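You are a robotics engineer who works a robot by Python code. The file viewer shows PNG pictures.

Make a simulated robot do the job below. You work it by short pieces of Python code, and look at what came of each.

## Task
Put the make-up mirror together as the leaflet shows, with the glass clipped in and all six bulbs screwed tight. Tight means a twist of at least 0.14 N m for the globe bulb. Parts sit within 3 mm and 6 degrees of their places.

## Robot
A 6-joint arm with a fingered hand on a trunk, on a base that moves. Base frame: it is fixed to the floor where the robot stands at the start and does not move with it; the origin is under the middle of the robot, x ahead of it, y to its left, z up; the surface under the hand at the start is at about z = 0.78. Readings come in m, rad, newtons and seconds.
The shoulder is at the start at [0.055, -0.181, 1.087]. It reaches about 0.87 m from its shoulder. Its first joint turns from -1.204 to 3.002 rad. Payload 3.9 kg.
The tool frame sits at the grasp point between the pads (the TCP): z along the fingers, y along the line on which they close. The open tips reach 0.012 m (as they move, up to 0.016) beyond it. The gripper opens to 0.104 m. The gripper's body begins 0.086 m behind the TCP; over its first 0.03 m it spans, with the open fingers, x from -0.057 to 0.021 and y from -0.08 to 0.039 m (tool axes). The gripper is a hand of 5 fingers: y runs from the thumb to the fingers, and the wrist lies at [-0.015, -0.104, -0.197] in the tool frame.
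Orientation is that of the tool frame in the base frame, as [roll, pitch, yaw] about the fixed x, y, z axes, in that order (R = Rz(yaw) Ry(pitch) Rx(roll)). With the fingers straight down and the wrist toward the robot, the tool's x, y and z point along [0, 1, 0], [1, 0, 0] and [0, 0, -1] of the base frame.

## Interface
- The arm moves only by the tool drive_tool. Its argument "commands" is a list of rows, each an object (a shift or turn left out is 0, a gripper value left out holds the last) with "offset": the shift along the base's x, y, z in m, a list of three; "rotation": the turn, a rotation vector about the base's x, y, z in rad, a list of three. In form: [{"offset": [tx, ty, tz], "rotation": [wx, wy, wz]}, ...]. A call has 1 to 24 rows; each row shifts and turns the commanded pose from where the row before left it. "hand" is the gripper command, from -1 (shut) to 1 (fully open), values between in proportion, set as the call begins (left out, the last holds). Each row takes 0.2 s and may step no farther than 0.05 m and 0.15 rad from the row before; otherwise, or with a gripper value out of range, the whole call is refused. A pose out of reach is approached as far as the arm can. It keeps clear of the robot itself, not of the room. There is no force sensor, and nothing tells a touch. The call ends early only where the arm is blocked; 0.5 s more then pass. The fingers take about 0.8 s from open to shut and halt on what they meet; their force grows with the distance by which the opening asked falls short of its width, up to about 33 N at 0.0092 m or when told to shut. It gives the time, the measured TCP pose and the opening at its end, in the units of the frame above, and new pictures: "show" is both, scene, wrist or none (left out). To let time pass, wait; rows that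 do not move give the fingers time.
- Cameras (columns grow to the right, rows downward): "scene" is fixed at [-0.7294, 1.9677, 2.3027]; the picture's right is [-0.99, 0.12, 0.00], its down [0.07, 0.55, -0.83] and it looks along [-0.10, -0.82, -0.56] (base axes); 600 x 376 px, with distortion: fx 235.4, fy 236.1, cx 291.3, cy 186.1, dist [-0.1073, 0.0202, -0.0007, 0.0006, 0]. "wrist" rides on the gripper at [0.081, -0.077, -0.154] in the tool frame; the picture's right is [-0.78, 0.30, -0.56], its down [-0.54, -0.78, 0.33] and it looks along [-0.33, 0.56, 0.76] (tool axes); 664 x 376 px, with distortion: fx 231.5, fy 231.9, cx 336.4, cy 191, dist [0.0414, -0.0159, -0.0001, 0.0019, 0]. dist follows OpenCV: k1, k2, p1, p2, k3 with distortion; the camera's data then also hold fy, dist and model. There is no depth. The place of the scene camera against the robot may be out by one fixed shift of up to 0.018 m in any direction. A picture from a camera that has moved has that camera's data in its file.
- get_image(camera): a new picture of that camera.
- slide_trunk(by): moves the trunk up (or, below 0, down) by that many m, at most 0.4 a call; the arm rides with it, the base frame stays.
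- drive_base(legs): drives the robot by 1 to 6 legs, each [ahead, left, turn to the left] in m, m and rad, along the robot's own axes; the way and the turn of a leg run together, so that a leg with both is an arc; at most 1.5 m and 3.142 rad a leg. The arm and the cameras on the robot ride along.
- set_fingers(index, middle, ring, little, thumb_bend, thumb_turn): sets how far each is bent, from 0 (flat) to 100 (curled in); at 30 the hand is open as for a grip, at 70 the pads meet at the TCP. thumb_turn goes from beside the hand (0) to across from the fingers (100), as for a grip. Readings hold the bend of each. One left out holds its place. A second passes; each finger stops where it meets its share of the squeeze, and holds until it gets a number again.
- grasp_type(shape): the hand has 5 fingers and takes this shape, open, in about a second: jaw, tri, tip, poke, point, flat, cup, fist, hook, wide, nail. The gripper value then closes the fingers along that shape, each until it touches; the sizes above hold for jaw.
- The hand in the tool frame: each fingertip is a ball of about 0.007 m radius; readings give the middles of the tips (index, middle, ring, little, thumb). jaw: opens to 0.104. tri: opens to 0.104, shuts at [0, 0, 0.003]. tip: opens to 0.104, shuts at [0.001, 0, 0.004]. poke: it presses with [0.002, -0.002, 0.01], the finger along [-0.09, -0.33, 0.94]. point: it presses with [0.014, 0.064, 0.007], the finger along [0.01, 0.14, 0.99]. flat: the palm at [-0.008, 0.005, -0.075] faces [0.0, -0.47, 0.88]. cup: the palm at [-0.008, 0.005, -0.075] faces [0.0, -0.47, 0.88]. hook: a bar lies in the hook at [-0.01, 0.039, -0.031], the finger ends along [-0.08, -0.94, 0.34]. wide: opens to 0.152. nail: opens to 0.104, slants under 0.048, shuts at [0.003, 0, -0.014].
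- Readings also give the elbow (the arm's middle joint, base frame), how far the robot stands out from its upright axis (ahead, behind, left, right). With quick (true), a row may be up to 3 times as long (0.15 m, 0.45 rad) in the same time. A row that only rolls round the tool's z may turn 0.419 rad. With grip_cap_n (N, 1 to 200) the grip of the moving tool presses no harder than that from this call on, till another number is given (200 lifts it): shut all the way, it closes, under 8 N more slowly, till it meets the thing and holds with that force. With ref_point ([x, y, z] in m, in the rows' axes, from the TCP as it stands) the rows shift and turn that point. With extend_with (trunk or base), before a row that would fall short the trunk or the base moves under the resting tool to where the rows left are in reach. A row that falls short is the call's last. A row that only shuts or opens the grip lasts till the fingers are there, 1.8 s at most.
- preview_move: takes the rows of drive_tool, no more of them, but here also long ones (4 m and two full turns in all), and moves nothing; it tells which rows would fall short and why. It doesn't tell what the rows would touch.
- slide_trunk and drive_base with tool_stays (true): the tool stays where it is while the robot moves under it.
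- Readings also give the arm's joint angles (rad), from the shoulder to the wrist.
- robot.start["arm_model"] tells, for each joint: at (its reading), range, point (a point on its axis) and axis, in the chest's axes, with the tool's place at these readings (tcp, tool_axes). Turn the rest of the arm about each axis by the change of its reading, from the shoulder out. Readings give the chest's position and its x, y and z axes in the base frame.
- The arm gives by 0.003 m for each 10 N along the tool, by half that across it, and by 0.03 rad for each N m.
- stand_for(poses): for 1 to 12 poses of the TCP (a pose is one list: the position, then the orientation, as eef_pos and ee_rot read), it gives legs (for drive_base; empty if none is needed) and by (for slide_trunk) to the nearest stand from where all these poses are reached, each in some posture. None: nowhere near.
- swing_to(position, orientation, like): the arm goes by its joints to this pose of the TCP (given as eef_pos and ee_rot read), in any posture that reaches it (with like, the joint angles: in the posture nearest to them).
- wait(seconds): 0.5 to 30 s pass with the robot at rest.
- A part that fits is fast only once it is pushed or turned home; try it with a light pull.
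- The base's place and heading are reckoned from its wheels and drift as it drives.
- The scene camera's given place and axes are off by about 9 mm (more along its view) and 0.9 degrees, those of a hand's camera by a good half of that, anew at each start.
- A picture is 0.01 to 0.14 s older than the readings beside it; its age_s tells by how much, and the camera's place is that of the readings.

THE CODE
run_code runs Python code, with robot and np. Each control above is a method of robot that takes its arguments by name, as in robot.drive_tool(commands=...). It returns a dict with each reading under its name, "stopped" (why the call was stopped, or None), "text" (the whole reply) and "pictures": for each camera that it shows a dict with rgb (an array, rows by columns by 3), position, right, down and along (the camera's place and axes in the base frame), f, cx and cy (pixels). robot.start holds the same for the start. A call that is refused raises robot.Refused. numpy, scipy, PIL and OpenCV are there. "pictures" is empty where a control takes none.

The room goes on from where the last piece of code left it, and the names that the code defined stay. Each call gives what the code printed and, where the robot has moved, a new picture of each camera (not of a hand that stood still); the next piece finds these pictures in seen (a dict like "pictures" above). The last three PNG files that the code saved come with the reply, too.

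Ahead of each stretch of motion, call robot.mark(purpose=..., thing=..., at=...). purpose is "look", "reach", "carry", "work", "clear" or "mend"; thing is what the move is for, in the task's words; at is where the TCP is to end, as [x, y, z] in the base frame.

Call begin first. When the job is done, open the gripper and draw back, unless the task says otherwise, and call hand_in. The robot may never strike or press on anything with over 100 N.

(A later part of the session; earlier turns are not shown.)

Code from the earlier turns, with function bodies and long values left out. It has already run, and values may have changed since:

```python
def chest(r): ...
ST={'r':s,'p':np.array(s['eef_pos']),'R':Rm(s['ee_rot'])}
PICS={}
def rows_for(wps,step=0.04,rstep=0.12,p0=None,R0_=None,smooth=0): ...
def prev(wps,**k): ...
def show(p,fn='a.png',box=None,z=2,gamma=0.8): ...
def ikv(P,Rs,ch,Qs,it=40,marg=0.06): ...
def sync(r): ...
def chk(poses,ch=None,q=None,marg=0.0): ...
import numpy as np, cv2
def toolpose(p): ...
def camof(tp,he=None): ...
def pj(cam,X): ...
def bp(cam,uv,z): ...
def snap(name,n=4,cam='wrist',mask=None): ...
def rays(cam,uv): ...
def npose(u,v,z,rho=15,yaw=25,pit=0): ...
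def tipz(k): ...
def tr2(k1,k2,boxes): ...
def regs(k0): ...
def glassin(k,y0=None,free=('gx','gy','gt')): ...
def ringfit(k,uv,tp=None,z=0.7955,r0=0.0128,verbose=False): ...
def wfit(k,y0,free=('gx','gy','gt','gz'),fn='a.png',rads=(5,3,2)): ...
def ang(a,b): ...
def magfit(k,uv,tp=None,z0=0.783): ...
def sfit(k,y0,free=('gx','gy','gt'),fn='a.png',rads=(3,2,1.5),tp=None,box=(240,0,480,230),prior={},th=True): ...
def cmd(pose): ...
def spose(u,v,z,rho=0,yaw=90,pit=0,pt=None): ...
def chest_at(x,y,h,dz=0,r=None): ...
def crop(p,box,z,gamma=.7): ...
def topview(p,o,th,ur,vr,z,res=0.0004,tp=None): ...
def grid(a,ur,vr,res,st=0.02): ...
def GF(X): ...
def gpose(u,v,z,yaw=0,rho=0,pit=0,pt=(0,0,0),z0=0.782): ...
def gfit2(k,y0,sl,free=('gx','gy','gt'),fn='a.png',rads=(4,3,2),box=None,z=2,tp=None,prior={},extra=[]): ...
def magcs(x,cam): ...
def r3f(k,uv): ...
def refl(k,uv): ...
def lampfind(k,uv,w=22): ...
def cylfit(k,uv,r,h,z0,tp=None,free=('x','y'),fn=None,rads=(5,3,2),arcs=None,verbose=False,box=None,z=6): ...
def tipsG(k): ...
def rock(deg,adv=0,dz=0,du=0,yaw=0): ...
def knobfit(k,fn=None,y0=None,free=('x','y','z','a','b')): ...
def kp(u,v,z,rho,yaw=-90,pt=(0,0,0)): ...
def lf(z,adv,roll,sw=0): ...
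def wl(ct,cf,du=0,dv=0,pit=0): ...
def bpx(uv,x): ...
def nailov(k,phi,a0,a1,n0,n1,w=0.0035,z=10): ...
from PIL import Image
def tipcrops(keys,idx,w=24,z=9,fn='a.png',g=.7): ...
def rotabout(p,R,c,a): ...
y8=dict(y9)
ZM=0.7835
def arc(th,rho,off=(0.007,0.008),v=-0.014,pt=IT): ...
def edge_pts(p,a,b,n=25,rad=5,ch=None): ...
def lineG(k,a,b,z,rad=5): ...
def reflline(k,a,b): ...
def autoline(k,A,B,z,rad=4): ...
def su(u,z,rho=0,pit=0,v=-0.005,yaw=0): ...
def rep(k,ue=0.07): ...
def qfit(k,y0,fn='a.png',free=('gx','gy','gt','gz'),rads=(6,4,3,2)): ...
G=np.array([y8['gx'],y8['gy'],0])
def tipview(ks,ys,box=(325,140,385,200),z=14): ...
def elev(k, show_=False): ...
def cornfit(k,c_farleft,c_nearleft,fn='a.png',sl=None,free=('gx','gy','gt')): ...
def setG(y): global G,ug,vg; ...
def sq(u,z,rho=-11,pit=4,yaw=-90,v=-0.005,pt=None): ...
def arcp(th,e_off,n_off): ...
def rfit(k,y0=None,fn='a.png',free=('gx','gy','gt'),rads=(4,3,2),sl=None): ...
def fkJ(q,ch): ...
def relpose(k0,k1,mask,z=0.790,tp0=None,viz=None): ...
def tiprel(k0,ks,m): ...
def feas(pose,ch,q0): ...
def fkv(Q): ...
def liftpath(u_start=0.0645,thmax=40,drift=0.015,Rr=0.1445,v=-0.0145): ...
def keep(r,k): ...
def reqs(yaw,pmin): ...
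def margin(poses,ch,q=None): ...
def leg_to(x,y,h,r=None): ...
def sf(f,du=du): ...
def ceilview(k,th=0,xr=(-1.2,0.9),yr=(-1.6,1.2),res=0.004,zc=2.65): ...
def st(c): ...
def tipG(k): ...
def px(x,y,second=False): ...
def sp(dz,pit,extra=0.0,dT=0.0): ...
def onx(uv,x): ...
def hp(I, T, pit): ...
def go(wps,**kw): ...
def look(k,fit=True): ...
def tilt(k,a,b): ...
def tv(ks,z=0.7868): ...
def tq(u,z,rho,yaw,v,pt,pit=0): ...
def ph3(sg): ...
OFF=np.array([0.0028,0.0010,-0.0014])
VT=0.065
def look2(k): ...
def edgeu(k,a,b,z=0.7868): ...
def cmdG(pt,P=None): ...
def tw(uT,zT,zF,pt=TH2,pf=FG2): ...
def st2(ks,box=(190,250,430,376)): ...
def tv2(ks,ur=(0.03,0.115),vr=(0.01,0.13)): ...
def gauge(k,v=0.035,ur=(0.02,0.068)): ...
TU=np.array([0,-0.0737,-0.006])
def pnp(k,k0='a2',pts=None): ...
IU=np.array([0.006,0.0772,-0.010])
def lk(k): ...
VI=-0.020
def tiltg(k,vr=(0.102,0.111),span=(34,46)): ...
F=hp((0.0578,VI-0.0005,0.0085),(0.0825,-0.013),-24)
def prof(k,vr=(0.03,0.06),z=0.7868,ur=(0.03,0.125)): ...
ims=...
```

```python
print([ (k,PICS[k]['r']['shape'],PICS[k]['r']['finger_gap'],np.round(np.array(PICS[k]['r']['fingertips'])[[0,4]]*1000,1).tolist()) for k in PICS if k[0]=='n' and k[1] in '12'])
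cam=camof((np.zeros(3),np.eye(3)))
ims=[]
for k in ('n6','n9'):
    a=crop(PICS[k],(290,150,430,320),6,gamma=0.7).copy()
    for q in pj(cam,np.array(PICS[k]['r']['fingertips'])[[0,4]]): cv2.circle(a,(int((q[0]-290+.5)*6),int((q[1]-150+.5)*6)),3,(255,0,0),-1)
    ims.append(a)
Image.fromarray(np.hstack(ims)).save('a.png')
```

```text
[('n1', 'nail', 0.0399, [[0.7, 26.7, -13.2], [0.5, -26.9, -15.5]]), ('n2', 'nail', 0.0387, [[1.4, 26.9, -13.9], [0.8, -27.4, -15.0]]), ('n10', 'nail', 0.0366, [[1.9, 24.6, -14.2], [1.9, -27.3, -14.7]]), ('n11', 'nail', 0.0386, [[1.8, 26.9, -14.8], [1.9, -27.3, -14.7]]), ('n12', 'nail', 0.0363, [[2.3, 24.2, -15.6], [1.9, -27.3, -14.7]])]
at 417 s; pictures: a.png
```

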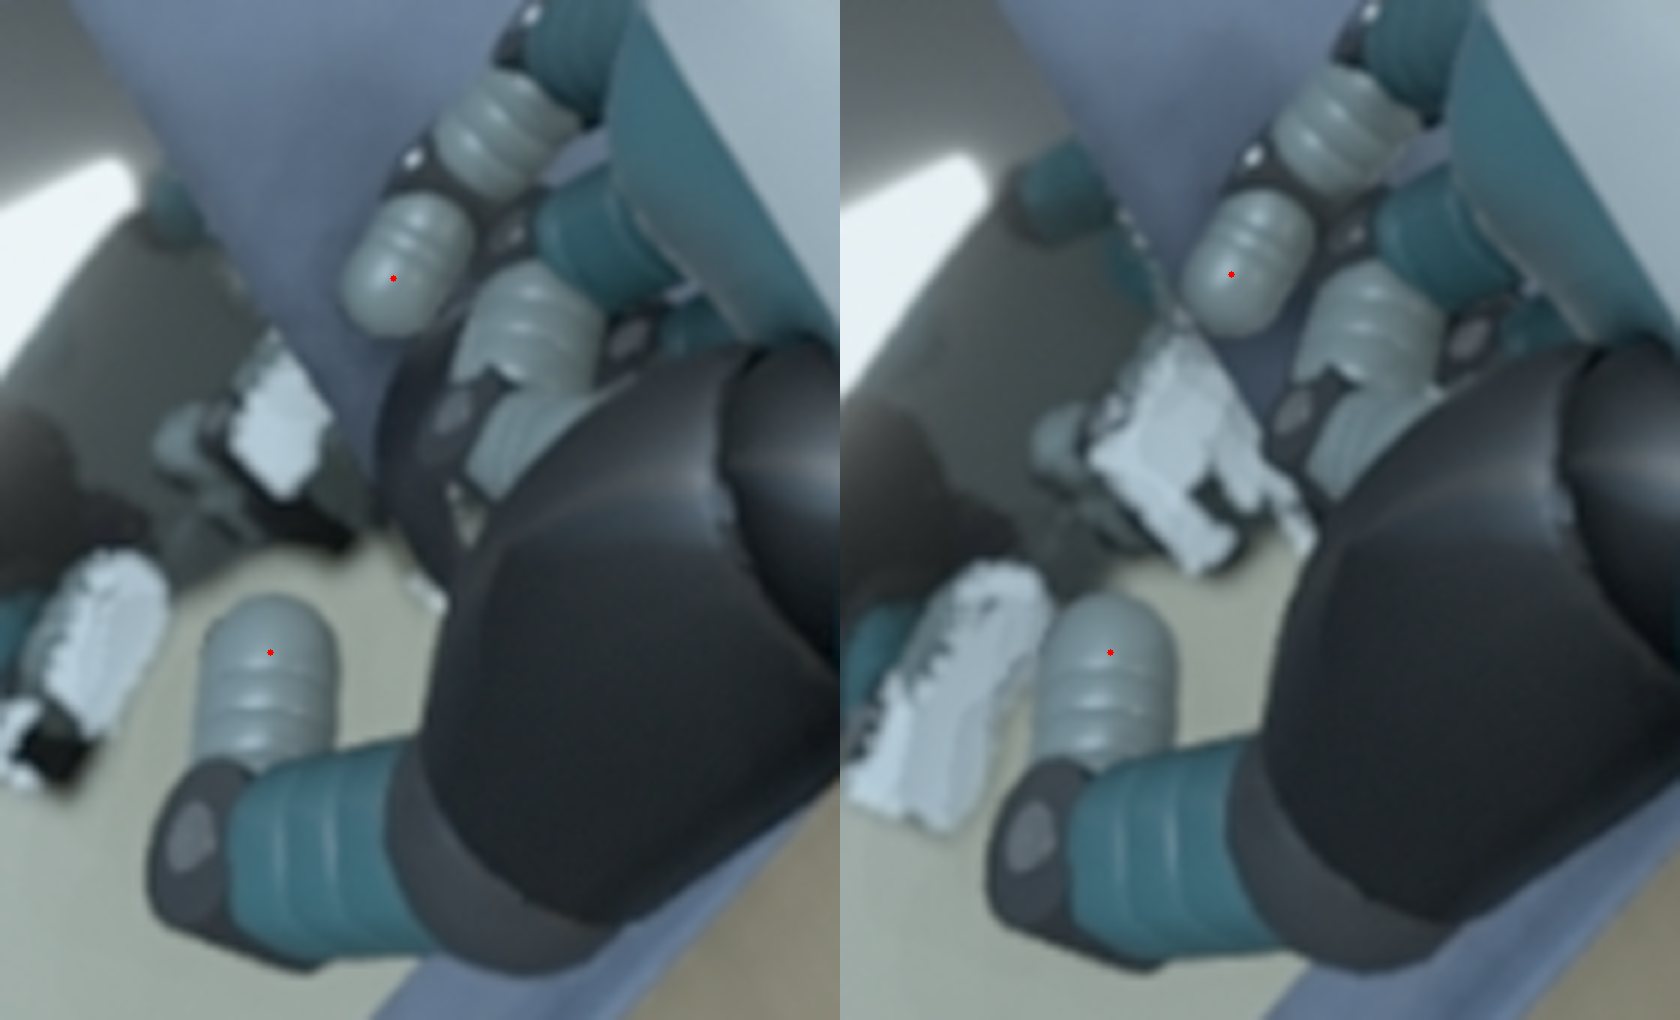

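```python
import inspect
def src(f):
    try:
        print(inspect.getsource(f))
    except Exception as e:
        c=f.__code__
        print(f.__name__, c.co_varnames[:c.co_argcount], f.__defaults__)
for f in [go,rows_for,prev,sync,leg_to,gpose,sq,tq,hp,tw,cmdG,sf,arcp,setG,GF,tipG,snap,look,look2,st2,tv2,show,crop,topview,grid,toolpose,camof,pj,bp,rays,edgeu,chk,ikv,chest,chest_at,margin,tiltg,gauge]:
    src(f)
print(G, OFF, IU, TU, VI, VT, ZM)
print(ST['p'],ST['R'])
print({k:v for k,v in ST['r'].items() if k not in ('pictures','text')})
```

```text
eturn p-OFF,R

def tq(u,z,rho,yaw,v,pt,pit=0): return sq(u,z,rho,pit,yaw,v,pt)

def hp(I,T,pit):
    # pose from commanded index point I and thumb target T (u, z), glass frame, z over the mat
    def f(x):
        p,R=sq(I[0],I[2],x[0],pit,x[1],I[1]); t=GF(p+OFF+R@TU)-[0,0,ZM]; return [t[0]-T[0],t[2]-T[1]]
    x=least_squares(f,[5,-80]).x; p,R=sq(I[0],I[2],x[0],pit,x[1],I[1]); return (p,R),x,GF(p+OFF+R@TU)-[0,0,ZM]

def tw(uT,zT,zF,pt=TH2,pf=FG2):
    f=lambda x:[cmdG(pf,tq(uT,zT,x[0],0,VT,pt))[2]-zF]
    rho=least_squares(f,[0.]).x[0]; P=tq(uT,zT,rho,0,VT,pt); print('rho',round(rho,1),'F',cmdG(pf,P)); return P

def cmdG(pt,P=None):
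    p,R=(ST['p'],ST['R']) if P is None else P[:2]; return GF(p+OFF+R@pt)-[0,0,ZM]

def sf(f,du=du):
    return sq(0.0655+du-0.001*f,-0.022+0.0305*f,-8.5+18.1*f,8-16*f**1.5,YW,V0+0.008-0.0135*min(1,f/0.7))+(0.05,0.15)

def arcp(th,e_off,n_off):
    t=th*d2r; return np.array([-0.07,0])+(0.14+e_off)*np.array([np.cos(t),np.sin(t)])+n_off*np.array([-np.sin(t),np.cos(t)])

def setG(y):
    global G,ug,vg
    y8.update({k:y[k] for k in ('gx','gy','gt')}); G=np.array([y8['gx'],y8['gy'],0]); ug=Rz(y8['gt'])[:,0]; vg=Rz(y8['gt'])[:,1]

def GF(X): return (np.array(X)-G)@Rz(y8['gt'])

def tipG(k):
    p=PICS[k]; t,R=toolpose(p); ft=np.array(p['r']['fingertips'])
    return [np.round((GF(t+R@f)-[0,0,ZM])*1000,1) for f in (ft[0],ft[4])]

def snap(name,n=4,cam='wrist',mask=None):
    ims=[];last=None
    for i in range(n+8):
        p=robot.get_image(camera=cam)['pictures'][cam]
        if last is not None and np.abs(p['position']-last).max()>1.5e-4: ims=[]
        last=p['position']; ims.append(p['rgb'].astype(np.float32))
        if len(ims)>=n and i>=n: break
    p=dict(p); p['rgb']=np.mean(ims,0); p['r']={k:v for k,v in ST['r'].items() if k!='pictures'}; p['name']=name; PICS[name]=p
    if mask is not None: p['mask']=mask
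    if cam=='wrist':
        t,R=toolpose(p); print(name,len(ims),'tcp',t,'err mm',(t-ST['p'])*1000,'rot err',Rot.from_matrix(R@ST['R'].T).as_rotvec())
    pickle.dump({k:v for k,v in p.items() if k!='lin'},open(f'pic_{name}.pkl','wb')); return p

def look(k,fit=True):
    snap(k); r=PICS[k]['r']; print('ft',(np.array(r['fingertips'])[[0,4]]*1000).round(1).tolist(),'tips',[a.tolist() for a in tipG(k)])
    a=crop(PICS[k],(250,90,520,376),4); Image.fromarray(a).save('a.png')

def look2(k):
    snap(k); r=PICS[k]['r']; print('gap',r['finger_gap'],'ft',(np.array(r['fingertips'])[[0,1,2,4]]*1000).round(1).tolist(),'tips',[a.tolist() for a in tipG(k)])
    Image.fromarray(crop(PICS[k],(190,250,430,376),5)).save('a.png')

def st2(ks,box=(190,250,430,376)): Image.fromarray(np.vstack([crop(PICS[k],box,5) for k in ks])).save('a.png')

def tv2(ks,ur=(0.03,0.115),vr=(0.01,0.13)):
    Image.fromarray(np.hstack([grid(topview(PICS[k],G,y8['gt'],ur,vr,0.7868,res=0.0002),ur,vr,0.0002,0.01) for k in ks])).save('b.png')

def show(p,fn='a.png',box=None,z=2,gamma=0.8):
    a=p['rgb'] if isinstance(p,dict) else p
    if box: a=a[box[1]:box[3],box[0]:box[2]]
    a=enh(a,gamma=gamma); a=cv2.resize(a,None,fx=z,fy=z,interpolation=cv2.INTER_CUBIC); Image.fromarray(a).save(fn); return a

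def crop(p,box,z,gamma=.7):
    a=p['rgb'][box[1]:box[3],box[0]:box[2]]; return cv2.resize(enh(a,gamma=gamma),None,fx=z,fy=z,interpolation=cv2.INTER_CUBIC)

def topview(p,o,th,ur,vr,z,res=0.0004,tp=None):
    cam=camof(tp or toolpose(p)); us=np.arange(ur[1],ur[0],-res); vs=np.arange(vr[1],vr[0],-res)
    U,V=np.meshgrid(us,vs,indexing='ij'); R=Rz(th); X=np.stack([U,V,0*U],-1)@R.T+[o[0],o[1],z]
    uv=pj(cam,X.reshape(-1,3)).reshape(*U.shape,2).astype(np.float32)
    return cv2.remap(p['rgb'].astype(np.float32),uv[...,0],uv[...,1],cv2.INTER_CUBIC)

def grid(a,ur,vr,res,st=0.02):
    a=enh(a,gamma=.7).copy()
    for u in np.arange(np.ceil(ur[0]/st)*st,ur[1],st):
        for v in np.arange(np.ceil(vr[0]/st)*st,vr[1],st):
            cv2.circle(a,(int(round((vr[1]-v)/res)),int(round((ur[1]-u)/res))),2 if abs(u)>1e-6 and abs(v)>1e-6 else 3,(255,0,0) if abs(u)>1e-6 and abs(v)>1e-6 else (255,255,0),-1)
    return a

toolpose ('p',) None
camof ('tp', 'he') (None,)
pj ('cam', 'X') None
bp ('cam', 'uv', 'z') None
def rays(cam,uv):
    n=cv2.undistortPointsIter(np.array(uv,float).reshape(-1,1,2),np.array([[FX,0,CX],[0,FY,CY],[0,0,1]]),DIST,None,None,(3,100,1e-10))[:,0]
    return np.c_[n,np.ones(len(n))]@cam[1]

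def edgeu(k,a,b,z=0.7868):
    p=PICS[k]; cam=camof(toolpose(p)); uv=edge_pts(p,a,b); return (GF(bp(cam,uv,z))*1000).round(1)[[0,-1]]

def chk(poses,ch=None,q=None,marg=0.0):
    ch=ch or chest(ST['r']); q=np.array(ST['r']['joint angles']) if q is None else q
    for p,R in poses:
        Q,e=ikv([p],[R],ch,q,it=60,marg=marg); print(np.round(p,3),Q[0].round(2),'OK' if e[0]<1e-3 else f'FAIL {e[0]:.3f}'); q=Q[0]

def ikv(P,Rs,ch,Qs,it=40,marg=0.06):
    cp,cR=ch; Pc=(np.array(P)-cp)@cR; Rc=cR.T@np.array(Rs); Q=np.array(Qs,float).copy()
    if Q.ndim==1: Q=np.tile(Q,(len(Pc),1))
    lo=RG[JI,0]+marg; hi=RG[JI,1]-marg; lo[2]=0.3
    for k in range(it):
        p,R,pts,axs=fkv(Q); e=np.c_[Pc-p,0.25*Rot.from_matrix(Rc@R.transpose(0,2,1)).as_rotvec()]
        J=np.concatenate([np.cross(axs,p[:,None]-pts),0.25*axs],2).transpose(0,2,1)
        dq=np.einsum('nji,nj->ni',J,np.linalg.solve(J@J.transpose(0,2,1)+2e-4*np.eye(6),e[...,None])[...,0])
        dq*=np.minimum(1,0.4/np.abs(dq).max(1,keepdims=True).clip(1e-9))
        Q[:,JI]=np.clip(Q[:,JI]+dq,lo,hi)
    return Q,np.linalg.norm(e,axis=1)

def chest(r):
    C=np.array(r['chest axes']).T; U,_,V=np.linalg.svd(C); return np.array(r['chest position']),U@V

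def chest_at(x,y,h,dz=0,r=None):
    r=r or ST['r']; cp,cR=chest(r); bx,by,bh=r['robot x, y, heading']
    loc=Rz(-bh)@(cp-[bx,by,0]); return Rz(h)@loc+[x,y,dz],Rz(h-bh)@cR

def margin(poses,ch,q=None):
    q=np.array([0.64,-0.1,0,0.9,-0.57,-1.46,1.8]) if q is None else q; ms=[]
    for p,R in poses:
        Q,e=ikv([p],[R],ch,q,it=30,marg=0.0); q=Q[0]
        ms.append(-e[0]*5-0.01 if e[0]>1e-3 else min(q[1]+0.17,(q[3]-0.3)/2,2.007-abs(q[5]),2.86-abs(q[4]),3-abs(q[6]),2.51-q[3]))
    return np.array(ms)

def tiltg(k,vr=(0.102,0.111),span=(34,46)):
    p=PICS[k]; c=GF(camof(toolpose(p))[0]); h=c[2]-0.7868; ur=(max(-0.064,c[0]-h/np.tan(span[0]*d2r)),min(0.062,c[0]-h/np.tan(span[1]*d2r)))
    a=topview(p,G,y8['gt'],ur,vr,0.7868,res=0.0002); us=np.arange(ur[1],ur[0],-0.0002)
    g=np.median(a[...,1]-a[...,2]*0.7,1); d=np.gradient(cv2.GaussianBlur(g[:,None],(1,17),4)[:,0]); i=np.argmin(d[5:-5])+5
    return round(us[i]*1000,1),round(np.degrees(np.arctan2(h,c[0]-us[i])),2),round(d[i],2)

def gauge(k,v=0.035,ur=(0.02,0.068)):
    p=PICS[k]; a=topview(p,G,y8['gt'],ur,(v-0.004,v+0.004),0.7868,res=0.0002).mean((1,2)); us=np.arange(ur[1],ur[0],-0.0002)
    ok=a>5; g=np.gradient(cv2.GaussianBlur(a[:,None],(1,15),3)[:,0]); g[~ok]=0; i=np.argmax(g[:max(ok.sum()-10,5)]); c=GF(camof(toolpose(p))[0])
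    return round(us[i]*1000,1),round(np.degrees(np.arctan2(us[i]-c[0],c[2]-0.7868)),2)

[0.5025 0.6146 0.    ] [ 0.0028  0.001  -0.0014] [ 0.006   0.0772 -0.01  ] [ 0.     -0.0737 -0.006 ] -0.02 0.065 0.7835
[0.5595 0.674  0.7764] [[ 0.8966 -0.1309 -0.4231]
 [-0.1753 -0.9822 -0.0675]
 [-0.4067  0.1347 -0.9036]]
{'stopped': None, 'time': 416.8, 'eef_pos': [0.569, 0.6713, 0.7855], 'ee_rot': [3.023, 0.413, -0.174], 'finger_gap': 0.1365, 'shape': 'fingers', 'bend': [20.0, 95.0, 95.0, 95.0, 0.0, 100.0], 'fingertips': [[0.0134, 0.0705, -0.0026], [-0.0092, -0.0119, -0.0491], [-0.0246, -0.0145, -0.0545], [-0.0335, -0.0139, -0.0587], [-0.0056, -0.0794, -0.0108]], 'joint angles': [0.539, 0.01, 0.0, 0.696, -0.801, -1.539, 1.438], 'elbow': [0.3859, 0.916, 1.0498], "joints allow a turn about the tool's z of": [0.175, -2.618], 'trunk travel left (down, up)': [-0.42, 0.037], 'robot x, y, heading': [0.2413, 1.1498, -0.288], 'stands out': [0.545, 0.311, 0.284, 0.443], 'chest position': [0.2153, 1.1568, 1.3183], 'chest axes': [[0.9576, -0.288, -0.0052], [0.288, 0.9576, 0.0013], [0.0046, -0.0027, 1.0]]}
at 417 s; pictures: none, as the robot has not moved
```

```python
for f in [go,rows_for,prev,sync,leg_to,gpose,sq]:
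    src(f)
p=snap('q0'); show(p,'a.png',z=2)
s=snap('q0s',cam='scene'); show(s,'b.png',z=2)
```

```text
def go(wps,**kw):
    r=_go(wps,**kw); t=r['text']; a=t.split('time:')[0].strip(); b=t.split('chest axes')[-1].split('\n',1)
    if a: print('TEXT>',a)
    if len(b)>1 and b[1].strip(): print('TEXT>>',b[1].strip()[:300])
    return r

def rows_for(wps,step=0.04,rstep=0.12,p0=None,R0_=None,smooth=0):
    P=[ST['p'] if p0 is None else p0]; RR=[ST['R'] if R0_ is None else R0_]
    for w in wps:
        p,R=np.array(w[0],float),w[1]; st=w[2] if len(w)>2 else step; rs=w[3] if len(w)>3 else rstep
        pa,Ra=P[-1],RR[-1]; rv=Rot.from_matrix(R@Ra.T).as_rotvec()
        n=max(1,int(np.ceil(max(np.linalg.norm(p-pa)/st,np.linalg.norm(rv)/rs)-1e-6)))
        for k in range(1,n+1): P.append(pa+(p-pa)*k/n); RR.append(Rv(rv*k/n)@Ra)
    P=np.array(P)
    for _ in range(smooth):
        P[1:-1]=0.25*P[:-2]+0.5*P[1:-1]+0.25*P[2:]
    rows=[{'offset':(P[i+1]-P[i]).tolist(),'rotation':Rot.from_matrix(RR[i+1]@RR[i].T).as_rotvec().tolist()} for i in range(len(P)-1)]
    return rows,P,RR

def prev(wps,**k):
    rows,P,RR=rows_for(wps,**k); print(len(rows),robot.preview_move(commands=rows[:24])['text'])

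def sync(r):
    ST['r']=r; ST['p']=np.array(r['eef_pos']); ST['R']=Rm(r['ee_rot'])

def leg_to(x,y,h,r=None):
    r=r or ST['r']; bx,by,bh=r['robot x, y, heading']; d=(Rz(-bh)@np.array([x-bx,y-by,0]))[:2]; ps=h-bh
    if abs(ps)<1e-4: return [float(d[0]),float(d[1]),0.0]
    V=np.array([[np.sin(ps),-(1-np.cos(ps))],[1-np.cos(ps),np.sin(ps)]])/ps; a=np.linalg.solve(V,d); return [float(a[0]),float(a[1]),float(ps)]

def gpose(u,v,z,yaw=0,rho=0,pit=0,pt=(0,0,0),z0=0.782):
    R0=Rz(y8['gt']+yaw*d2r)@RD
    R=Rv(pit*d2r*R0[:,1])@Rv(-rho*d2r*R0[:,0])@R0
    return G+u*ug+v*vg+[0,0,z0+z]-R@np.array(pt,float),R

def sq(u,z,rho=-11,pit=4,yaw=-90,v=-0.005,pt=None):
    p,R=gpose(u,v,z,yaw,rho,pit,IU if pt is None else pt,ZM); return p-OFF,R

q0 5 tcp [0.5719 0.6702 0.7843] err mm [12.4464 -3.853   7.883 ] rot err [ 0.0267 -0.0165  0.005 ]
at 417 s; pictures: a.png, b.png
```

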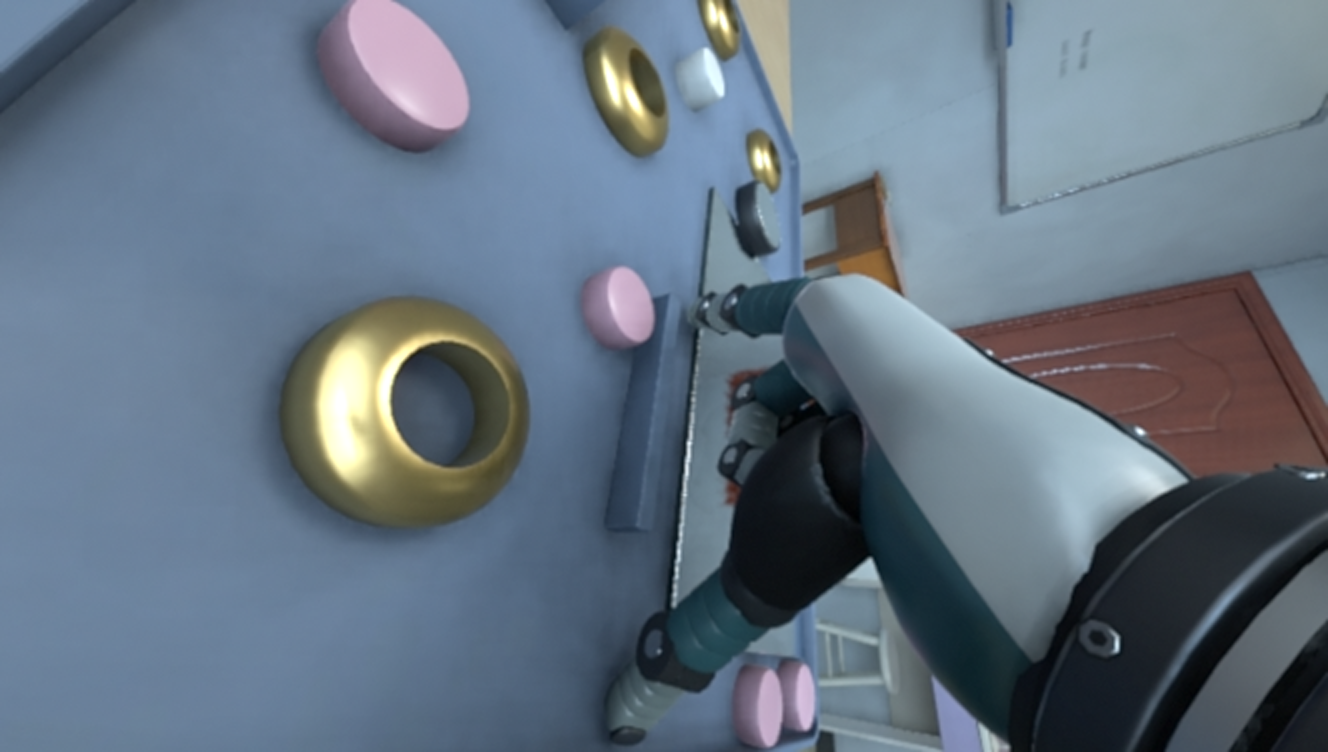

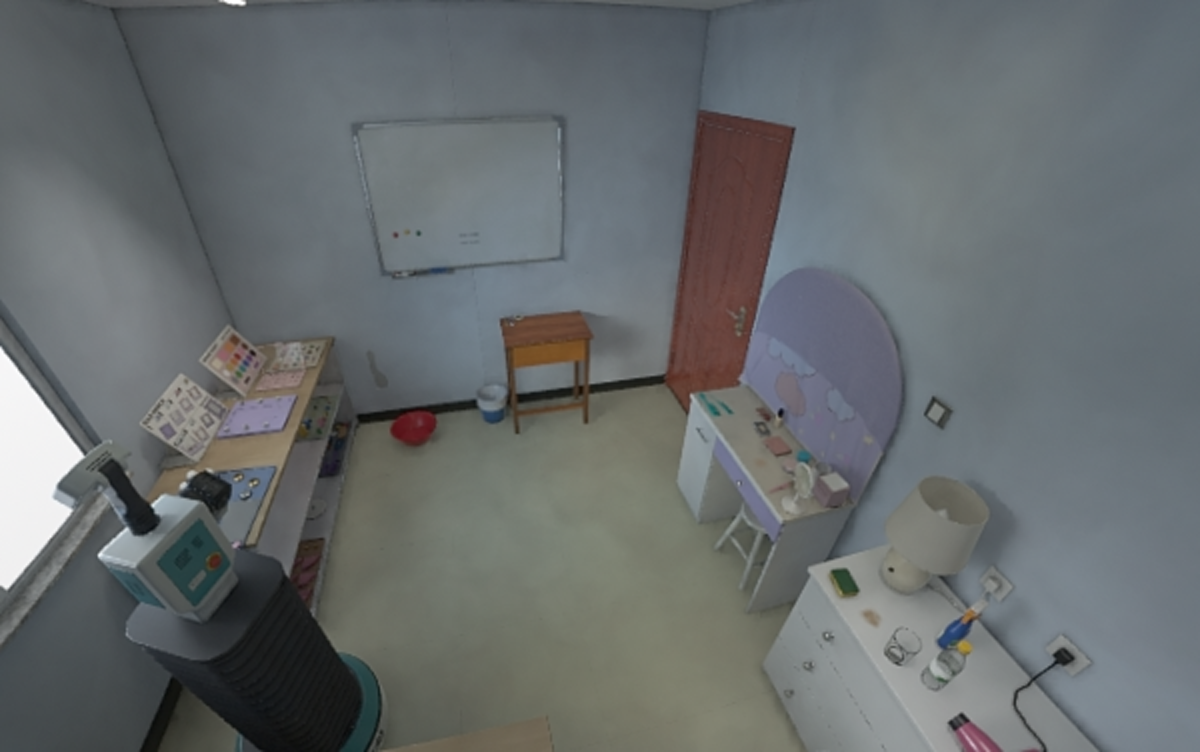

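```python
import linecache
ks=[k for k in linecache.cache if not k.endswith('.py') or 'site-packages' not in k]
print(len(ks),ks[:5],ks[-5:])
for k,p in PICS.items():
    r=p.get('r',{})
    if 'fingertips' in r:
        ft=np.array(r['fingertips'])*1000
        print(k,r['time'],r.get('shape'),r['finger_gap'],np.round(r['eef_pos'],3).tolist(),np.round(r['ee_rot'],2).tolist(),ft[0].round(0).tolist(),ft[4].round(0).tolist())
```

```text
[0.619, 0.507, 0.808] [-3.04, -0.0, 0.36] [8.0, 16.0, 4.0] [-1.0, -16.0, 6.0]
k31 213.3 fingers 0.04 [0.645, 0.453, 0.801] [-3.12, 0.0, 0.32] [6.0, 24.0, 4.0] [-5.0, -29.0, 4.0]
m2 217.5 wide 0.1455 [0.564, 0.572, 0.82] [3.14, -0.01, 1.81] [7.0, 80.0, -12.0] [1.0, -81.0, -12.0]
m3 221.4 wide 0.1397 [0.558, 0.57, 0.785] [-3.14, 0.06, 1.81] [7.0, 76.0, -9.0] [-0.0, -77.0, -9.0]
m4 222.3 wide 0.1397 [0.558, 0.569, 0.785] [3.14, -0.07, 1.81] [7.0, 76.0, -9.0] [-0.0, -77.0, -9.0]
m5 223.2 wide 0.1368 [0.562, 0.569, 0.781] [3.12, -0.06, 1.81] [6.0, 73.0, -6.0] [1.0, -76.0, -8.0]
m6 225.1 wide 0.132 [0.558, 0.569, 0.798] [2.95, -0.06, 1.82] [6.0, 69.0, -4.0] [-0.0, -74.0, -7.0]
m7 226.8 wide 0.1221 [0.612, 0.58, 0.794] [3.06, -0.07, 1.81] [6.0, 66.0, -3.0] [4.0, -71.0, -4.0]
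m8 226.8 wide 0.1221 [0.612, 0.58, 0.794] [3.06, -0.07, 1.81] [6.0, 66.0, -3.0] [4.0, -71.0, -4.0]
m9 228.9 wide 0.14 [0.611, 0.58, 0.787] [3.14, -0.07, 1.8] [6.0, 74.0, -8.0] [-0.0, -75.0, -8.0]
m10 230.0 wide 0.1381 [0.615, 0.581, 0.782] [3.11, -0.05, 1.8] [6.0, 72.0, -7.0] [0.0, -76.0, -8.0]
m11 231.3 wide 0.1329 [0.617, 0.58, 0.802] [-2.91, -0.06, 1.78] [7.0, 70.0, -6.0] [-0.0, -67.0, -4.0]
p0 231.3 wide 0.1329 [0.617, 0.58, 0.802] [-2.91, -0.06, 1.78] [7.0, 70.0, -6.0] [-0.0, -67.0, -4.0]
p1 233.2 wide 0.132 [0.577, 0.562, 0.806] [-2.89, -0.07, 1.59] [6.0, 72.0, -6.0] [-0.0, -73.0, -6.0]
p2 238.7 fingers 0.063 [0.632, 0.605, 0.82] [3.09, -0.0, 1.6] [4.0, 29.0, -13.0] [15.0, -48.0, 3.0]
p3 243.5 fingers 0.1081 [0.632, 0.605, 0.82] [3.09, -0.0, 1.6] [1.0, 28.0, -13.0] [99.0, -38.0, -52.0]
p4 245.7 fingers 0.1026 [0.632, 0.605, 0.82] [3.09, -0.0, 1.6] [1.0, 28.0, -13.0] [57.0, -77.0, -22.0]
p5 247.6 fingers 0.1075 [0.631, 0.602, 0.782] [3.1, -0.05, 1.6] [1.0, 28.0, -13.0] [71.0, -72.0, -30.0]
p6 248.2 fingers 0.107 [0.632, 0.602, 0.776] [3.1, -0.05, 1.6] [2.0, 27.0, -14.0] [71.0, -72.0, -30.0]
p7 249.1 fingers 0.1099 [0.618, 0.602, 0.777] [3.1, -0.05, 1.61] [2.0, 30.0, -14.0] [71.0, -72.0, -30.0]
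p8 249.8 fingers 0.1122 [0.613, 0.601, 0.775] [3.08, -0.06, 1.61] [1.0, 34.0, -15.0] [71.0, -72.0, -30.0]
p9 251.4 fingers 0.1106 [0.604, 0.603, 0.785] [3.1, -0.05, 1.6] [1.0, 31.0, -13.0] [71.0, -72.0, -30.0]
q1 254.7 fingers 0.1175 [0.602, 0.605, 0.806] [-3.14, -0.0, 1.6] [6.0, 38.0, 3.0] [71.0, -72.0, -30.0]
q2 255.8 fingers 0.129 [0.602, 0.605, 0.806] [-3.14, -0.0, 1.6] [6.0, 51.0, 4.0] [71.0, -72.0, -30.0]
q3 257.4 fingers 0.1309 [0.592, 0.606, 0.79] [3.1, -0.0, 1.6] [6.0, 54.0, 2.0] [72.0, -72.0, -30.0]
q4 259.6 fingers 0.1375 [0.581, 0.605, 0.781] [3.01, -0.01, 1.61] [6.0, 62.0, 1.0] [72.0, -72.0, -30.0]
q5 260.7 fingers 0.1424 [0.574, 0.604, 0.782] [3.1, -0.01, 1.62] [5.0, 68.0, -3.0] [72.0, -72.0, -30.0]
q6 264.3 fingers 0.1391 [0.57, 0.604, 0.82] [-2.9, -0.0, 1.61] [5.0, 63.0, -1.0] [72.0, -72.0, -30.0]
q7 266.8 tip 0.1023 [0.584, 0.611, 0.805] [-2.95, -0.0, 1.61] [-0.0, 58.0, 3.0] [-1.0, -59.0, 2.0]
q8 268.6 tip 0.1037 [0.581, 0.611, 0.795] [-3.03, 0.0, 1.61] [1.0, 60.0, 2.0] [-1.0, -59.0, 2.0]
q9 270.1 tip 0.1021 [0.589, 0.61, 0.811] [-2.8, -0.0, 1.61] [-0.0, 58.0, 2.0] [-1.0, -59.0, 2.0]
q10 272.0 tip 0.0977 [0.575, 0.609, 0.812] [-2.81, -0.0, 1.61] [0.0, 51.0, 4.0] [-1.0, -59.0, 2.0]
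q11 274.6 tip 0.0986 [0.565, 0.609, 0.829] [-2.69, 0.0, 1.61] [-0.0, 58.0, 2.0] [-1.0, -59.0, 2.0]
r1 279.5 tip 0.0986 [0.62, 0.668, 0.814] [-2.95, -0.07, 0.06] [-0.0, 58.0, 2.0] [-1.0, -59.0, 2.0]
r2 280.5 tip 0.0988 [0.611, 0.667, 0.803] [-2.95, -0.08, 0.06] [1.0, 58.0, 3.0] [-1.0, -59.0, 2.0]
r3 282.2 tip 0.0969 [0.612, 0.665, 0.799] [-3.02, -0.1, 0.07] [1.0, 57.0, 2.0] [-1.0, -59.0, 2.0]
r4 286.8 tip 0.104 [0.61, 0.673, 0.795] [-3.04, -0.1, 0.07] [0.0, 62.0, 1.0] [-1.0, -59.0, 2.0]
r5 289.2 tip 0.0928 [0.603, 0.672, 0.813] [-2.95, 0.18, 0.06] [0.0, 58.0, 2.0] [-1.0, -59.0, 2.0]
s_r5 289.2 tip 0.0928 [0.603, 0.672, 0.813] [-2.95, 0.18, 0.06] [0.0, 58.0, 2.0] [-1.0, -59.0, 2.0]
r6 299.4 tip 0.0929 [0.602, 0.66, 0.8] [-3.0, -0.18, 0.02] [1.0, 58.0, 2.0] [-1.0, -59.0, 2.0]
r7 302.5 tip 0.0962 [0.599, 0.665, 0.795] [-3.07, -0.2, 0.03] [1.0, 58.0, 3.0] [-1.0, -59.0, 2.0]
r8 304.0 tip 0.0971 [0.603, 0.673, 0.791] [-3.09, -0.16, 0.03] [0.0, 64.0, -0.0] [-1.0, -59.0, 2.0]
r9 309.3 tip 0.0989 [0.545, 0.66, 0.894] [-2.98, 0.26, 0.01] [1.0, 58.0, 2.0] [-1.0, -59.0, 2.0]
r10 309.3 tip 0.0989 [0.545, 0.66, 0.894] [-2.98, 0.26, 0.01] [1.0, 58.0, 2.0] [-1.0, -59.0, 2.0]
t1 317.8 tip 0.0989 [0.598, 0.67, 0.845] [-2.98, -0.1, -0.04] [1.0, 58.0, 2.0] [-1.0, -59.0, 2.0]
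t2 319.3 tip 0.1023 [0.594, 0.671, 0.802] [-2.99, -0.14, -0.07] [2.0, 57.0, 2.0] [-1.0, -59.0, 2.0]
t3 321.4 tip 0.1039 [0.593, 0.675, 0.793] [-3.07, -0.16, -0.05] [2.0, 63.0, 1.0] [-1.0, -59.0, 2.0]
t4 323.3 tip 0.0999 [0.59, 0.671, 0.799] [3.01, 0.13, -0.07] [-2.0, 54.0, 3.0] [2.0, -63.0, -0.0]
t5 325.6 tip 0.0987 [0.59, 0.671, 0.803] [-2.98, -0.14, -0.07] [2.0, 58.0, 4.0] [0.0, -60.0, 2.0]
t6 327.9 tip 0.099 [0.588, 0.678, 0.792] [-3.06, -0.17, -0.04] [1.0, 65.0, 0.0] [0.0, -60.0, 2.0]
t7 329.0 tip 0.1011 [0.591, 0.669, 0.79] [3.13, -0.07, -0.05] [-0.0, 56.0, 2.0] [-0.0, -64.0, -0.0]
t8 329.7 tip 0.0996 [0.59, 0.669, 0.791] [3.11, -0.01, -0.05] [-1.0, 53.0, 4.0] [-3.0, -64.0, -1.0]
t9 330.4 tip 0.0997 [0.589, 0.67, 0.794] [3.07, 0.05, -0.05] [-1.0, 54.0, 5.0] [-1.0, -63.0, -0.0]
u1 331.5 tip 0.0972 [0.59, 0.67, 0.796] [3.03, 0.26, -0.11] [-0.0, 58.0, 2.0] [-3.0, -63.0, 0.0]
v1 339.6 tip 0.0902 [0.578, 0.688, 0.812] [3.13, 0.09, 0.2] [-0.0, 58.0, 2.0] [-0.0, -59.0, 1.0]
v2 346.0 tip 0.0902 [0.573, 0.694, 0.803] [-3.12, -0.0, 0.36] [-0.0, 58.0, 2.0] [-0.0, -59.0, 1.0]
v3 350.2 tip 0.0894 [0.568, 0.694, 0.791] [-3.14, -0.01, 0.23] [2.0, 62.0, 1.0] [-4.0, -59.0, 1.0]
v4 356.5 tip 0.0885 [0.57, 0.691, 0.792] [3.11, -0.01, 0.22] [-1.0, 53.0, 4.0] [-1.0, -64.0, -1.0]
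v5 361.5 tip 0.087 [0.569, 0.694, 0.794] [3.11, -0.02, 0.23] [0.0, 52.0, 4.0] [-1.0, -60.0, 0.0]
v6 366.9 tip 0.0882 [0.565, 0.694, 0.797] [3.06, 0.06, 0.2] [-4.0, 48.0, 4.0] [1.0, -60.0, -0.0]
x1 374.9 wide 0.1274 [0.662, 0.693, 0.802] [3.14, 0.0, 1.65] [6.0, 70.0, -4.0] [0.0, -71.0, -5.0]
x2 377.2 wide 0.1294 [0.656, 0.693, 0.785] [3.12, 0.01, 1.64] [6.0, 70.0, -4.0] [0.0, -73.0, -6.0]
x3 378.3 wide 0.1409 [0.659, 0.694, 0.782] [3.13, 0.0, 1.64] [6.0, 76.0, -8.0] [0.0, -75.0, -7.0]
x4p 379.8 wide 0.1408 [0.652, 0.692, 0.786] [-3.06, 0.01, 1.64] [6.0, 77.0, -9.0] [1.0, -77.0, -9.0]
y1 383.2 wide 0.1236 [0.648, 0.692, 0.79] [3.14, 0.01, 1.65] [6.0, 67.0, -3.0] [-0.0, -67.0, -1.0]
y2 384.0 wide 0.1336 [0.649, 0.691, 0.786] [-3.13, 0.01, 1.65] [6.0, 74.0, -6.0] [-1.0, -68.0, -3.0]
y3 385.2 wide 0.1299 [0.648, 0.69, 0.786] [-3.14, 0.01, 1.64] [6.0, 68.0, -4.0] [0.0, -67.0, -4.0]
y4 385.9 wide 0.1364 [0.651, 0.69, 0.785] [3.14, 0.01, 1.64] [6.0, 74.0, -7.0] [-0.0, -72.0, -6.0]
y5 387.4 wide 0.1335 [0.645, 0.69, 0.786] [-3.09, 0.01, 1.64] [5.0, 73.0, -6.0] [0.0, -65.0, -3.0]
y6 388.4 wide 0.138 [0.644, 0.69, 0.786] [-3.1, 0.01, 1.64] [6.0, 73.0, -7.0] [-1.0, -76.0, -8.0]
z1 391.0 fingers 0.1311 [0.655, 0.692, 0.797] [3.12, 0.0, 1.65] [6.0, 71.0, -4.0] [-0.0, -74.0, -7.0]
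z2 393.5 fingers 0.128 [0.646, 0.691, 0.784] [-3.14, 0.01, 1.65] [6.0, 73.0, -7.0] [0.0, -70.0, -6.0]
z3 395.1 fingers 0.1254 [0.64, 0.691, 0.786] [-3.1, 0.01, 1.65] [5.0, 75.0, -7.0] [-0.0, -65.0, -2.0]
z4 396.1 fingers 0.1338 [0.639, 0.691, 0.788] [-3.06, 0.01, 1.65] [5.0, 75.0, -7.0] [-0.0, -73.0, -6.0]
b1 412.1 fingers 0.135 [0.568, 0.673, 0.781] [3.11, -0.2, -0.07] [12.0, 72.0, -3.0] [3.0, -78.0, -9.0]
b2 414.4 fingers 0.1376 [0.572, 0.673, 0.782] [3.12, 0.14, -0.1] [11.0, 75.0, -6.0] [-3.0, -77.0, -9.0]
b3 416.0 fingers 0.1377 [0.57, 0.672, 0.783] [3.07, 0.31, -0.13] [14.0, 73.0, -4.0] [-5.0, -78.0, -10.0]
b4 416.8 fingers 0.1365 [0.569, 0.671, 0.786] [3.02, 0.41, -0.17] [13.0, 70.0, -3.0] [-6.0, -79.0, -11.0]
q0 416.8 fingers 0.1365 [0.569, 0.671, 0.786] [3.02, 0.41, -0.17] [13.0, 70.0, -3.0] [-6.0, -79.0, -11.0]
q0s 416.8 fingers 0.1365 [0.569, 0.671, 0.786] [3.02, 0.41, -0.17] [13.0, 70.0, -3.0] [-6.0, -79.0, -11.0]
at 417 s; pictures: none, as the robot has not moved
```

```python
print(len(ks),ks[:3],ks[-3:])
i=0
for k,p in PICS.items():
    r=p.get('r',{})
    if 'fingertips' in r and r['time']<214:
        ft=np.array(r['fingertips'])*1000
        print(k,r['time'],r.get('shape'),r['finger_gap'],np.round(r['eef_pos'],3).tolist(),np.round(r['ee_rot'],2).tolist(),ft[0].round(0).astype(int).tolist(),ft[4].round(0).astype(int).tolist())
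```

```text
0, -11]
g22 48.8 wide 0.1304 [0.56, 0.505, 0.785] [3.12, -0.06, 1.82] [6, 72, -6] [1, -74, -7]
g23 50.1 wide 0.1297 [0.561, 0.507, 0.786] [3.12, -0.06, 1.82] [6, 72, -6] [1, -74, -6]
g24 51.2 wide 0.1253 [0.563, 0.507, 0.789] [3.14, -0.06, 1.82] [6, 68, -3] [1, -70, -4]
n1 56.4 nail 0.0399 [0.58, 0.458, 0.84] [3.14, 0.0, 1.22] [1, 27, -13] [0, -27, -16]
s1 60.5 tri 0.0351 [0.599, 0.449, 0.833] [-2.59, -0.0, 0.24] [9, 25, 4] [1, -26, 3]
s2 62.0 tri 0.0351 [0.538, 0.439, 0.815] [-2.6, 0.0, 0.24] [9, 25, 4] [1, -26, 3]
s3 64.5 tri 0.0351 [0.538, 0.439, 0.814] [-2.6, 0.0, 0.24] [9, 25, 4] [1, -26, 3]
s4 65.4 tri 0.0351 [0.539, 0.442, 0.81] [-2.6, 0.0, 0.24] [9, 25, 4] [1, -26, 3]
s5 67.3 tri 0.0351 [0.535, 0.453, 0.808] [-2.6, 0.0, 0.24] [9, 25, 4] [1, -26, 3]
s6 68.6 tri 0.0337 [0.537, 0.45, 0.806] [-2.6, 0.0, 0.24] [10, 22, 4] [1, -26, 3]
s7 69.9 tri 0.0354 [0.537, 0.454, 0.809] [-2.61, 0.0, 0.24] [9, 25, 5] [1, -26, 3]
s8 71.1 tri 0.035 [0.534, 0.464, 0.808] [-2.6, 0.0, 0.24] [9, 25, 5] [1, -26, 3]
s9 72.4 tri 0.0351 [0.533, 0.468, 0.808] [-2.61, -0.0, 0.24] [9, 24, 4] [1, -26, 3]
sc3 72.4 tri 0.0351 [0.533, 0.468, 0.808] [-2.61, -0.0, 0.24] [9, 24, 4] [1, -26, 3]
s10 73.9 tri 0.0336 [0.531, 0.474, 0.815] [-2.6, 0.0, 0.24] [8, 25, 4] [1, -26, 3]
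a7 90.5 tri 0.0319 [0.571, 0.44, 0.796] [3.14, 0.01, 1.78] [10, 26, 5] [1, -27, 2]
a8 91.2 tri 0.0312 [0.572, 0.445, 0.796] [3.14, 0.01, 1.78] [9, 25, 4] [-2, -27, 3]
a9 91.9 tri 0.0311 [0.57, 0.444, 0.798] [3.14, 0.01, 1.78] [9, 25, 4] [-2, -27, 3]
a10 92.9 tri 0.0285 [0.57, 0.446, 0.795] [3.12, 0.0, 1.78] [10, 25, 4] [0, -23, 2]
a11 94.0 tri 0.026 [0.565, 0.448, 0.802] [2.84, -0.1, 1.78] [11, 24, 4] [-3, -23, 2]
a12 97.2 tri 0.0671 [0.541, 0.438, 0.797] [3.14, 0.01, 1.75] [9, 39, 4] [0, -44, 3]
n2 102.0 nail 0.0387 [0.567, 0.487, 0.814] [-2.88, 0.01, 0.18] [1, 27, -14] [1, -27, -15]
n3 103.9 fingers 0.0405 [0.57, 0.487, 0.833] [-2.89, 0.0, 0.19] [2, 28, -13] [1, -28, -15]
n4 105.2 fingers 0.0392 [0.57, 0.487, 0.833] [-2.89, 0.0, 0.19] [1, 27, -14] [1, -28, -15]
n5 106.5 fingers 0.0392 [0.57, 0.487, 0.833] [-2.89, 0.0, 0.19] [1, 27, -14] [1, -28, -15]
n6 108.6 nail 0.0382 [0.559, 0.486, 0.793] [-2.88, 0.0, 0.62] [1, 27, -14] [2, -28, -15]
n70 109.2 nail 0.0382 [0.557, 0.489, 0.788] [-2.88, 0.0, 0.62] [1, 27, -14] [2, -28, -15]
n71 109.9 nail 0.0382 [0.558, 0.49, 0.786] [-2.88, 0.0, 0.62] [1, 27, -14] [2, -28, -15]
n72 110.4 nail 0.0382 [0.558, 0.491, 0.785] [-2.88, 0.0, 0.62] [1, 27, -14] [2, -28, -15]
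n8 111.0 nail 0.0418 [0.556, 0.497, 0.787] [-2.88, 0.01, 0.62] [1, 30, -13] [2, -28, -15]
n9 111.7 nail 0.0406 [0.556, 0.504, 0.785] [-2.88, 0.01, 0.62] [2, 27, -14] [2, -28, -15]
n10 112.6 nail 0.0366 [0.555, 0.506, 0.791] [-2.88, 0.0, 0.62] [2, 25, -14] [2, -27, -15]
n11 113.7 nail 0.0386 [0.559, 0.499, 0.783] [-2.89, 0.0, 0.62] [2, 27, -15] [2, -27, -15]
n12 114.6 nail 0.0363 [0.562, 0.475, 0.784] [-2.89, -0.0, 0.62] [2, 24, -16] [2, -27, -15]
w1 118.9 wide 0.1354 [0.553, 0.513, 0.796] [-3.14, 0.05, 1.74] [6, 74, -7] [0, -75, -7]
w2 119.6 wide 0.1354 [0.558, 0.508, 0.788] [-3.14, 0.05, 1.74] [6, 74, -7] [0, -75, -7]
w3 120.9 wide 0.1359 [0.558, 0.508, 0.782] [3.12, 0.06, 1.73] [6, 75, -8] [0, -76, -7]
w4 121.8 wide 0.1375 [0.559, 0.509, 0.783] [-3.13, 0.06, 1.74] [6, 76, -8] [0, -75, -7]
w5 122.4 wide 0.1371 [0.56, 0.509, 0.782] [-3.13, 0.06, 1.73] [6, 76, -8] [0, -75, -7]
w6 122.9 wide 0.1371 [0.559, 0.508, 0.782] [-3.13, 0.06, 1.73] [6, 76, -8] [0, -75, -7]
w7 123.9 wide 0.1312 [0.558, 0.509, 0.789] [-3.14, 0.05, 1.74] [6, 70, -6] [0, -68, -4]
w8 125.9 wide 0.0685 [0.539, 0.453, 0.819] [-3.14, 0.01, 1.75] [6, 38, 4] [1, -42, 3]
w9 128.8 wide 0.0667 [0.61, 0.466, 0.835] [-3.14, 0.01, 1.75] [6, 39, 4] [1, -42, 3]
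f1 132.3 fingers 0.1391 [0.573, 0.399, 0.822] [3.14, -0.0, 3.06] [7, 70, -4] [100, -42, -54]
f2 134.3 fingers 0.1392 [0.567, 0.401, 0.798] [-3.05, -0.0, 3.06] [7, 70, -4] [98, -42, -54]
f3 135.2 fingers 0.1391 [0.565, 0.406, 0.794] [-3.05, -0.0, 3.06] [6, 70, -2] [98, -42, -54]
f4 136.1 fingers 0.139 [0.564, 0.407, 0.793] [-3.05, 0.0, 3.06] [8, 71, -3] [98, -42, -54]
f5 138.1 fingers 0.1398 [0.566, 0.403, 0.789] [-3.05, 0.0, 3.05] [9, 73, -4] [98, -42, -54]
f6 139.0 fingers 0.1381 [0.566, 0.404, 0.789] [3.1, -0.03, 3.06] [12, 72, -4] [98, -42, -54]
f7 139.0 fingers 0.1381 [0.566, 0.404, 0.789] [3.1, -0.03, 3.06] [12, 72, -4] [98, -42, -54]
f8 140.1 fingers 0.1422 [0.565, 0.403, 0.789] [3.1, -0.03, 3.06] [8, 78, -7] [98, -42, -54]
n0 140.1 fingers 0.1422 [0.565, 0.403, 0.789] [3.1, -0.03, 3.06] [8, 78, -7] [98, -42, -54]
s_n0 140.1 fingers 0.1422 [0.565, 0.403, 0.789] [3.1, -0.03, 3.06] [8, 78, -7] [98, -42, -54]
h1 145.1 fingers 0.1384 [0.589, 0.404, 0.8] [-3.1, -0.0, -2.94] [7, 70, -2] [98, -42, -54]
h2 146.8 fingers 0.1385 [0.588, 0.411, 0.788] [-3.11, 0.01, -2.94] [7, 70, -2] [98, -42, -54]
h3 147.6 fingers 0.1381 [0.59, 0.408, 0.791] [-3.08, 0.01, -2.94] [7, 68, -2] [98, -42, -54]
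h4 148.3 fingers 0.1398 [0.589, 0.411, 0.79] [-3.08, 0.01, -2.94] [8, 73, -5] [98, -42, -54]
h5 149.6 fingers 0.1428 [0.586, 0.412, 0.79] [-3.07, 0.01, -2.93] [3, 74, -5] [98, -42, -54]
h6 150.5 fingers 0.1374 [0.589, 0.412, 0.791] [-3.04, 0.01, -2.94] [17, 77, -7] [98, -42, -54]
h7 151.9 fingers 0.1423 [0.589, 0.414, 0.792] [-3.13, 0.01, -2.94] [10, 79, -8] [98, -42, -54]
k1 156.3 tri 0.0627 [0.602, 0.474, 0.849] [-3.14, -0.0, 1.8] [9, 38, 4] [0, -39, 4]
k2 159.2 tri 0.0627 [0.606, 0.479, 0.814] [-3.11, -0.0, 0.23] [9, 38, 4] [0, -39, 4]
k3 159.9 tri 0.0627 [0.606, 0.479, 0.798] [-3.09, 0.01, 0.23] [9, 38, 4] [0, -39, 4]
k4 161.4 tri 0.0406 [0.607, 0.479, 0.8] [-3.09, 0.0, 0.24] [9, 28, 4] [0, -28, 3]
k5 162.4 tri 0.0388 [0.586, 0.474, 0.803] [-3.09, -0.0, 0.24] [9, 27, 4] [1, -28, 3]
k6 164.0 tri 0.0539 [0.59, 0.473, 0.796] [-3.08, -0.01, 0.23] [8, 34, 4] [0, -35, 3]
k7 165.5 tri 0.0424 [0.588, 0.471, 0.797] [-3.08, -0.01, 0.23] [9, 28, 4] [0, -30, 3]
k8 166.4 tri 0.0421 [0.587, 0.477, 0.798] [-3.08, -0.01, 0.23] [9, 30, 4] [0, -28, 3]
k9 167.4 tri 0.0403 [0.588, 0.477, 0.8] [-2.95, -0.01, 0.23] [9, 28, 2] [0, -27, 3]
k10 168.7 tri 0.057 [0.587, 0.478, 0.797] [-3.1, -0.01, 0.24] [8, 35, 5] [-1, -36, 3]
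k11 171.2 tri 0.0356 [0.588, 0.479, 0.797] [-3.08, -0.01, 0.24] [10, 26, 4] [1, -30, 4]
k12 172.4 tri 0.0321 [0.588, 0.475, 0.8] [-2.93, -0.0, 0.23] [9, 23, 3] [-1, -23, 2]
k13 175.9 tri 0.036 [0.547, 0.458, 0.803] [-3.12, -0.0, 0.24] [8, 24, 4] [0, -30, 3]
k14 178.1 tri 0.058 [0.549, 0.457, 0.848] [-3.12, -0.0, 0.24] [9, 36, 4] [1, -38, 3]
k15 180.5 tri 0.0445 [0.542, 0.547, 0.846] [-3.12, 0.0, 0.27] [9, 30, 4] [0, -31, 3]
k16 185.1 tri 0.0402 [0.618, 0.728, 0.826] [-3.02, -0.0, 1.89] [9, 27, 4] [0, -28, 2]
k17 186.0 tri 0.0401 [0.618, 0.723, 0.797] [-3.08, 0.0, 1.89] [9, 27, 4] [0, -28, 2]
k18 187.7 tri 0.0135 [0.618, 0.725, 0.799] [-3.08, 0.0, 1.89] [9, 14, 4] [-1, -17, 3]
k19 189.7 fingers 0.0184 [0.619, 0.725, 0.813] [-3.07, 0.0, 1.9] [9, 14, 4] [-1, -18, 3]
k20 193.3 fingers 0.0184 [0.593, 0.487, 0.823] [-3.08, 0.0, 0.24] [9, 14, 4] [-1, -18, 3]
k21 195.4 fingers 0.0184 [0.593, 0.488, 0.823] [-3.07, 0.0, 0.24] [9, 14, 4] [-1, -18, 3]
k22 197.2 fingers 0.0184 [0.594, 0.487, 0.798] [-3.07, 0.0, 0.24] [9, 14, 4] [-1, -18, 3]
k23 199.0 fingers 0.0149 [0.595, 0.483, 0.797] [-3.04, -0.0, 0.24] [9, 12, 4] [-1, -16, 2]
k24 199.9 fingers 0.0149 [0.594, 0.488, 0.797] [-3.04, -0.01, 0.24] [9, 13, 4] [-2, -15, 2]
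k25 201.2 fingers 0.015 [0.593, 0.493, 0.797] [-3.04, -0.0, 0.24] [9, 13, 4] [-2, -14, 3]
k26 202.2 fingers 0.015 [0.592, 0.491, 0.806] [-2.91, 0.01, 0.24] [9, 13, 4] [-1, -15, 2]
k27 205.2 fingers 0.015 [0.592, 0.492, 0.805] [-2.91, 0.01, 0.24] [9, 13, 4] [-1, -15, 2]
k28 206.4 fingers 0.0151 [0.59, 0.487, 0.801] [3.1, 0.0, 0.24] [9, 13, 4] [-1, -15, 2]
k29 207.3 fingers 0.04 [0.59, 0.487, 0.801] [3.1, 0.0, 0.24] [7, 25, 4] [-4, -28, 3]
k30 211.3 fingers 0.0184 [0.619, 0.507, 0.808] [-3.04, -0.0, 0.36] [8, 16, 4] [-1, -16, 6]
k31 213.3 fingers 0.04 [0.645, 0.453, 0.801] [-3.12, 0.0, 0.32] [6, 24, 4] [-5, -29, 4]
at 417 s; pictures: none, as the robot has not moved
```

```python
box=(290,215,400,310)
Image.fromarray(np.hstack([crop(PICS[k],box,7) for k in ('n1','n3')])).save('a.png')
Image.fromarray(np.hstack([crop(PICS[k],box,7) for k in ('n6','n72')])).save('b.png')
show(PICS['n3'],'c.png',z=2)
print(ks)
```

```text
at 417 s; pictures: a.png, b.png, c.png
```

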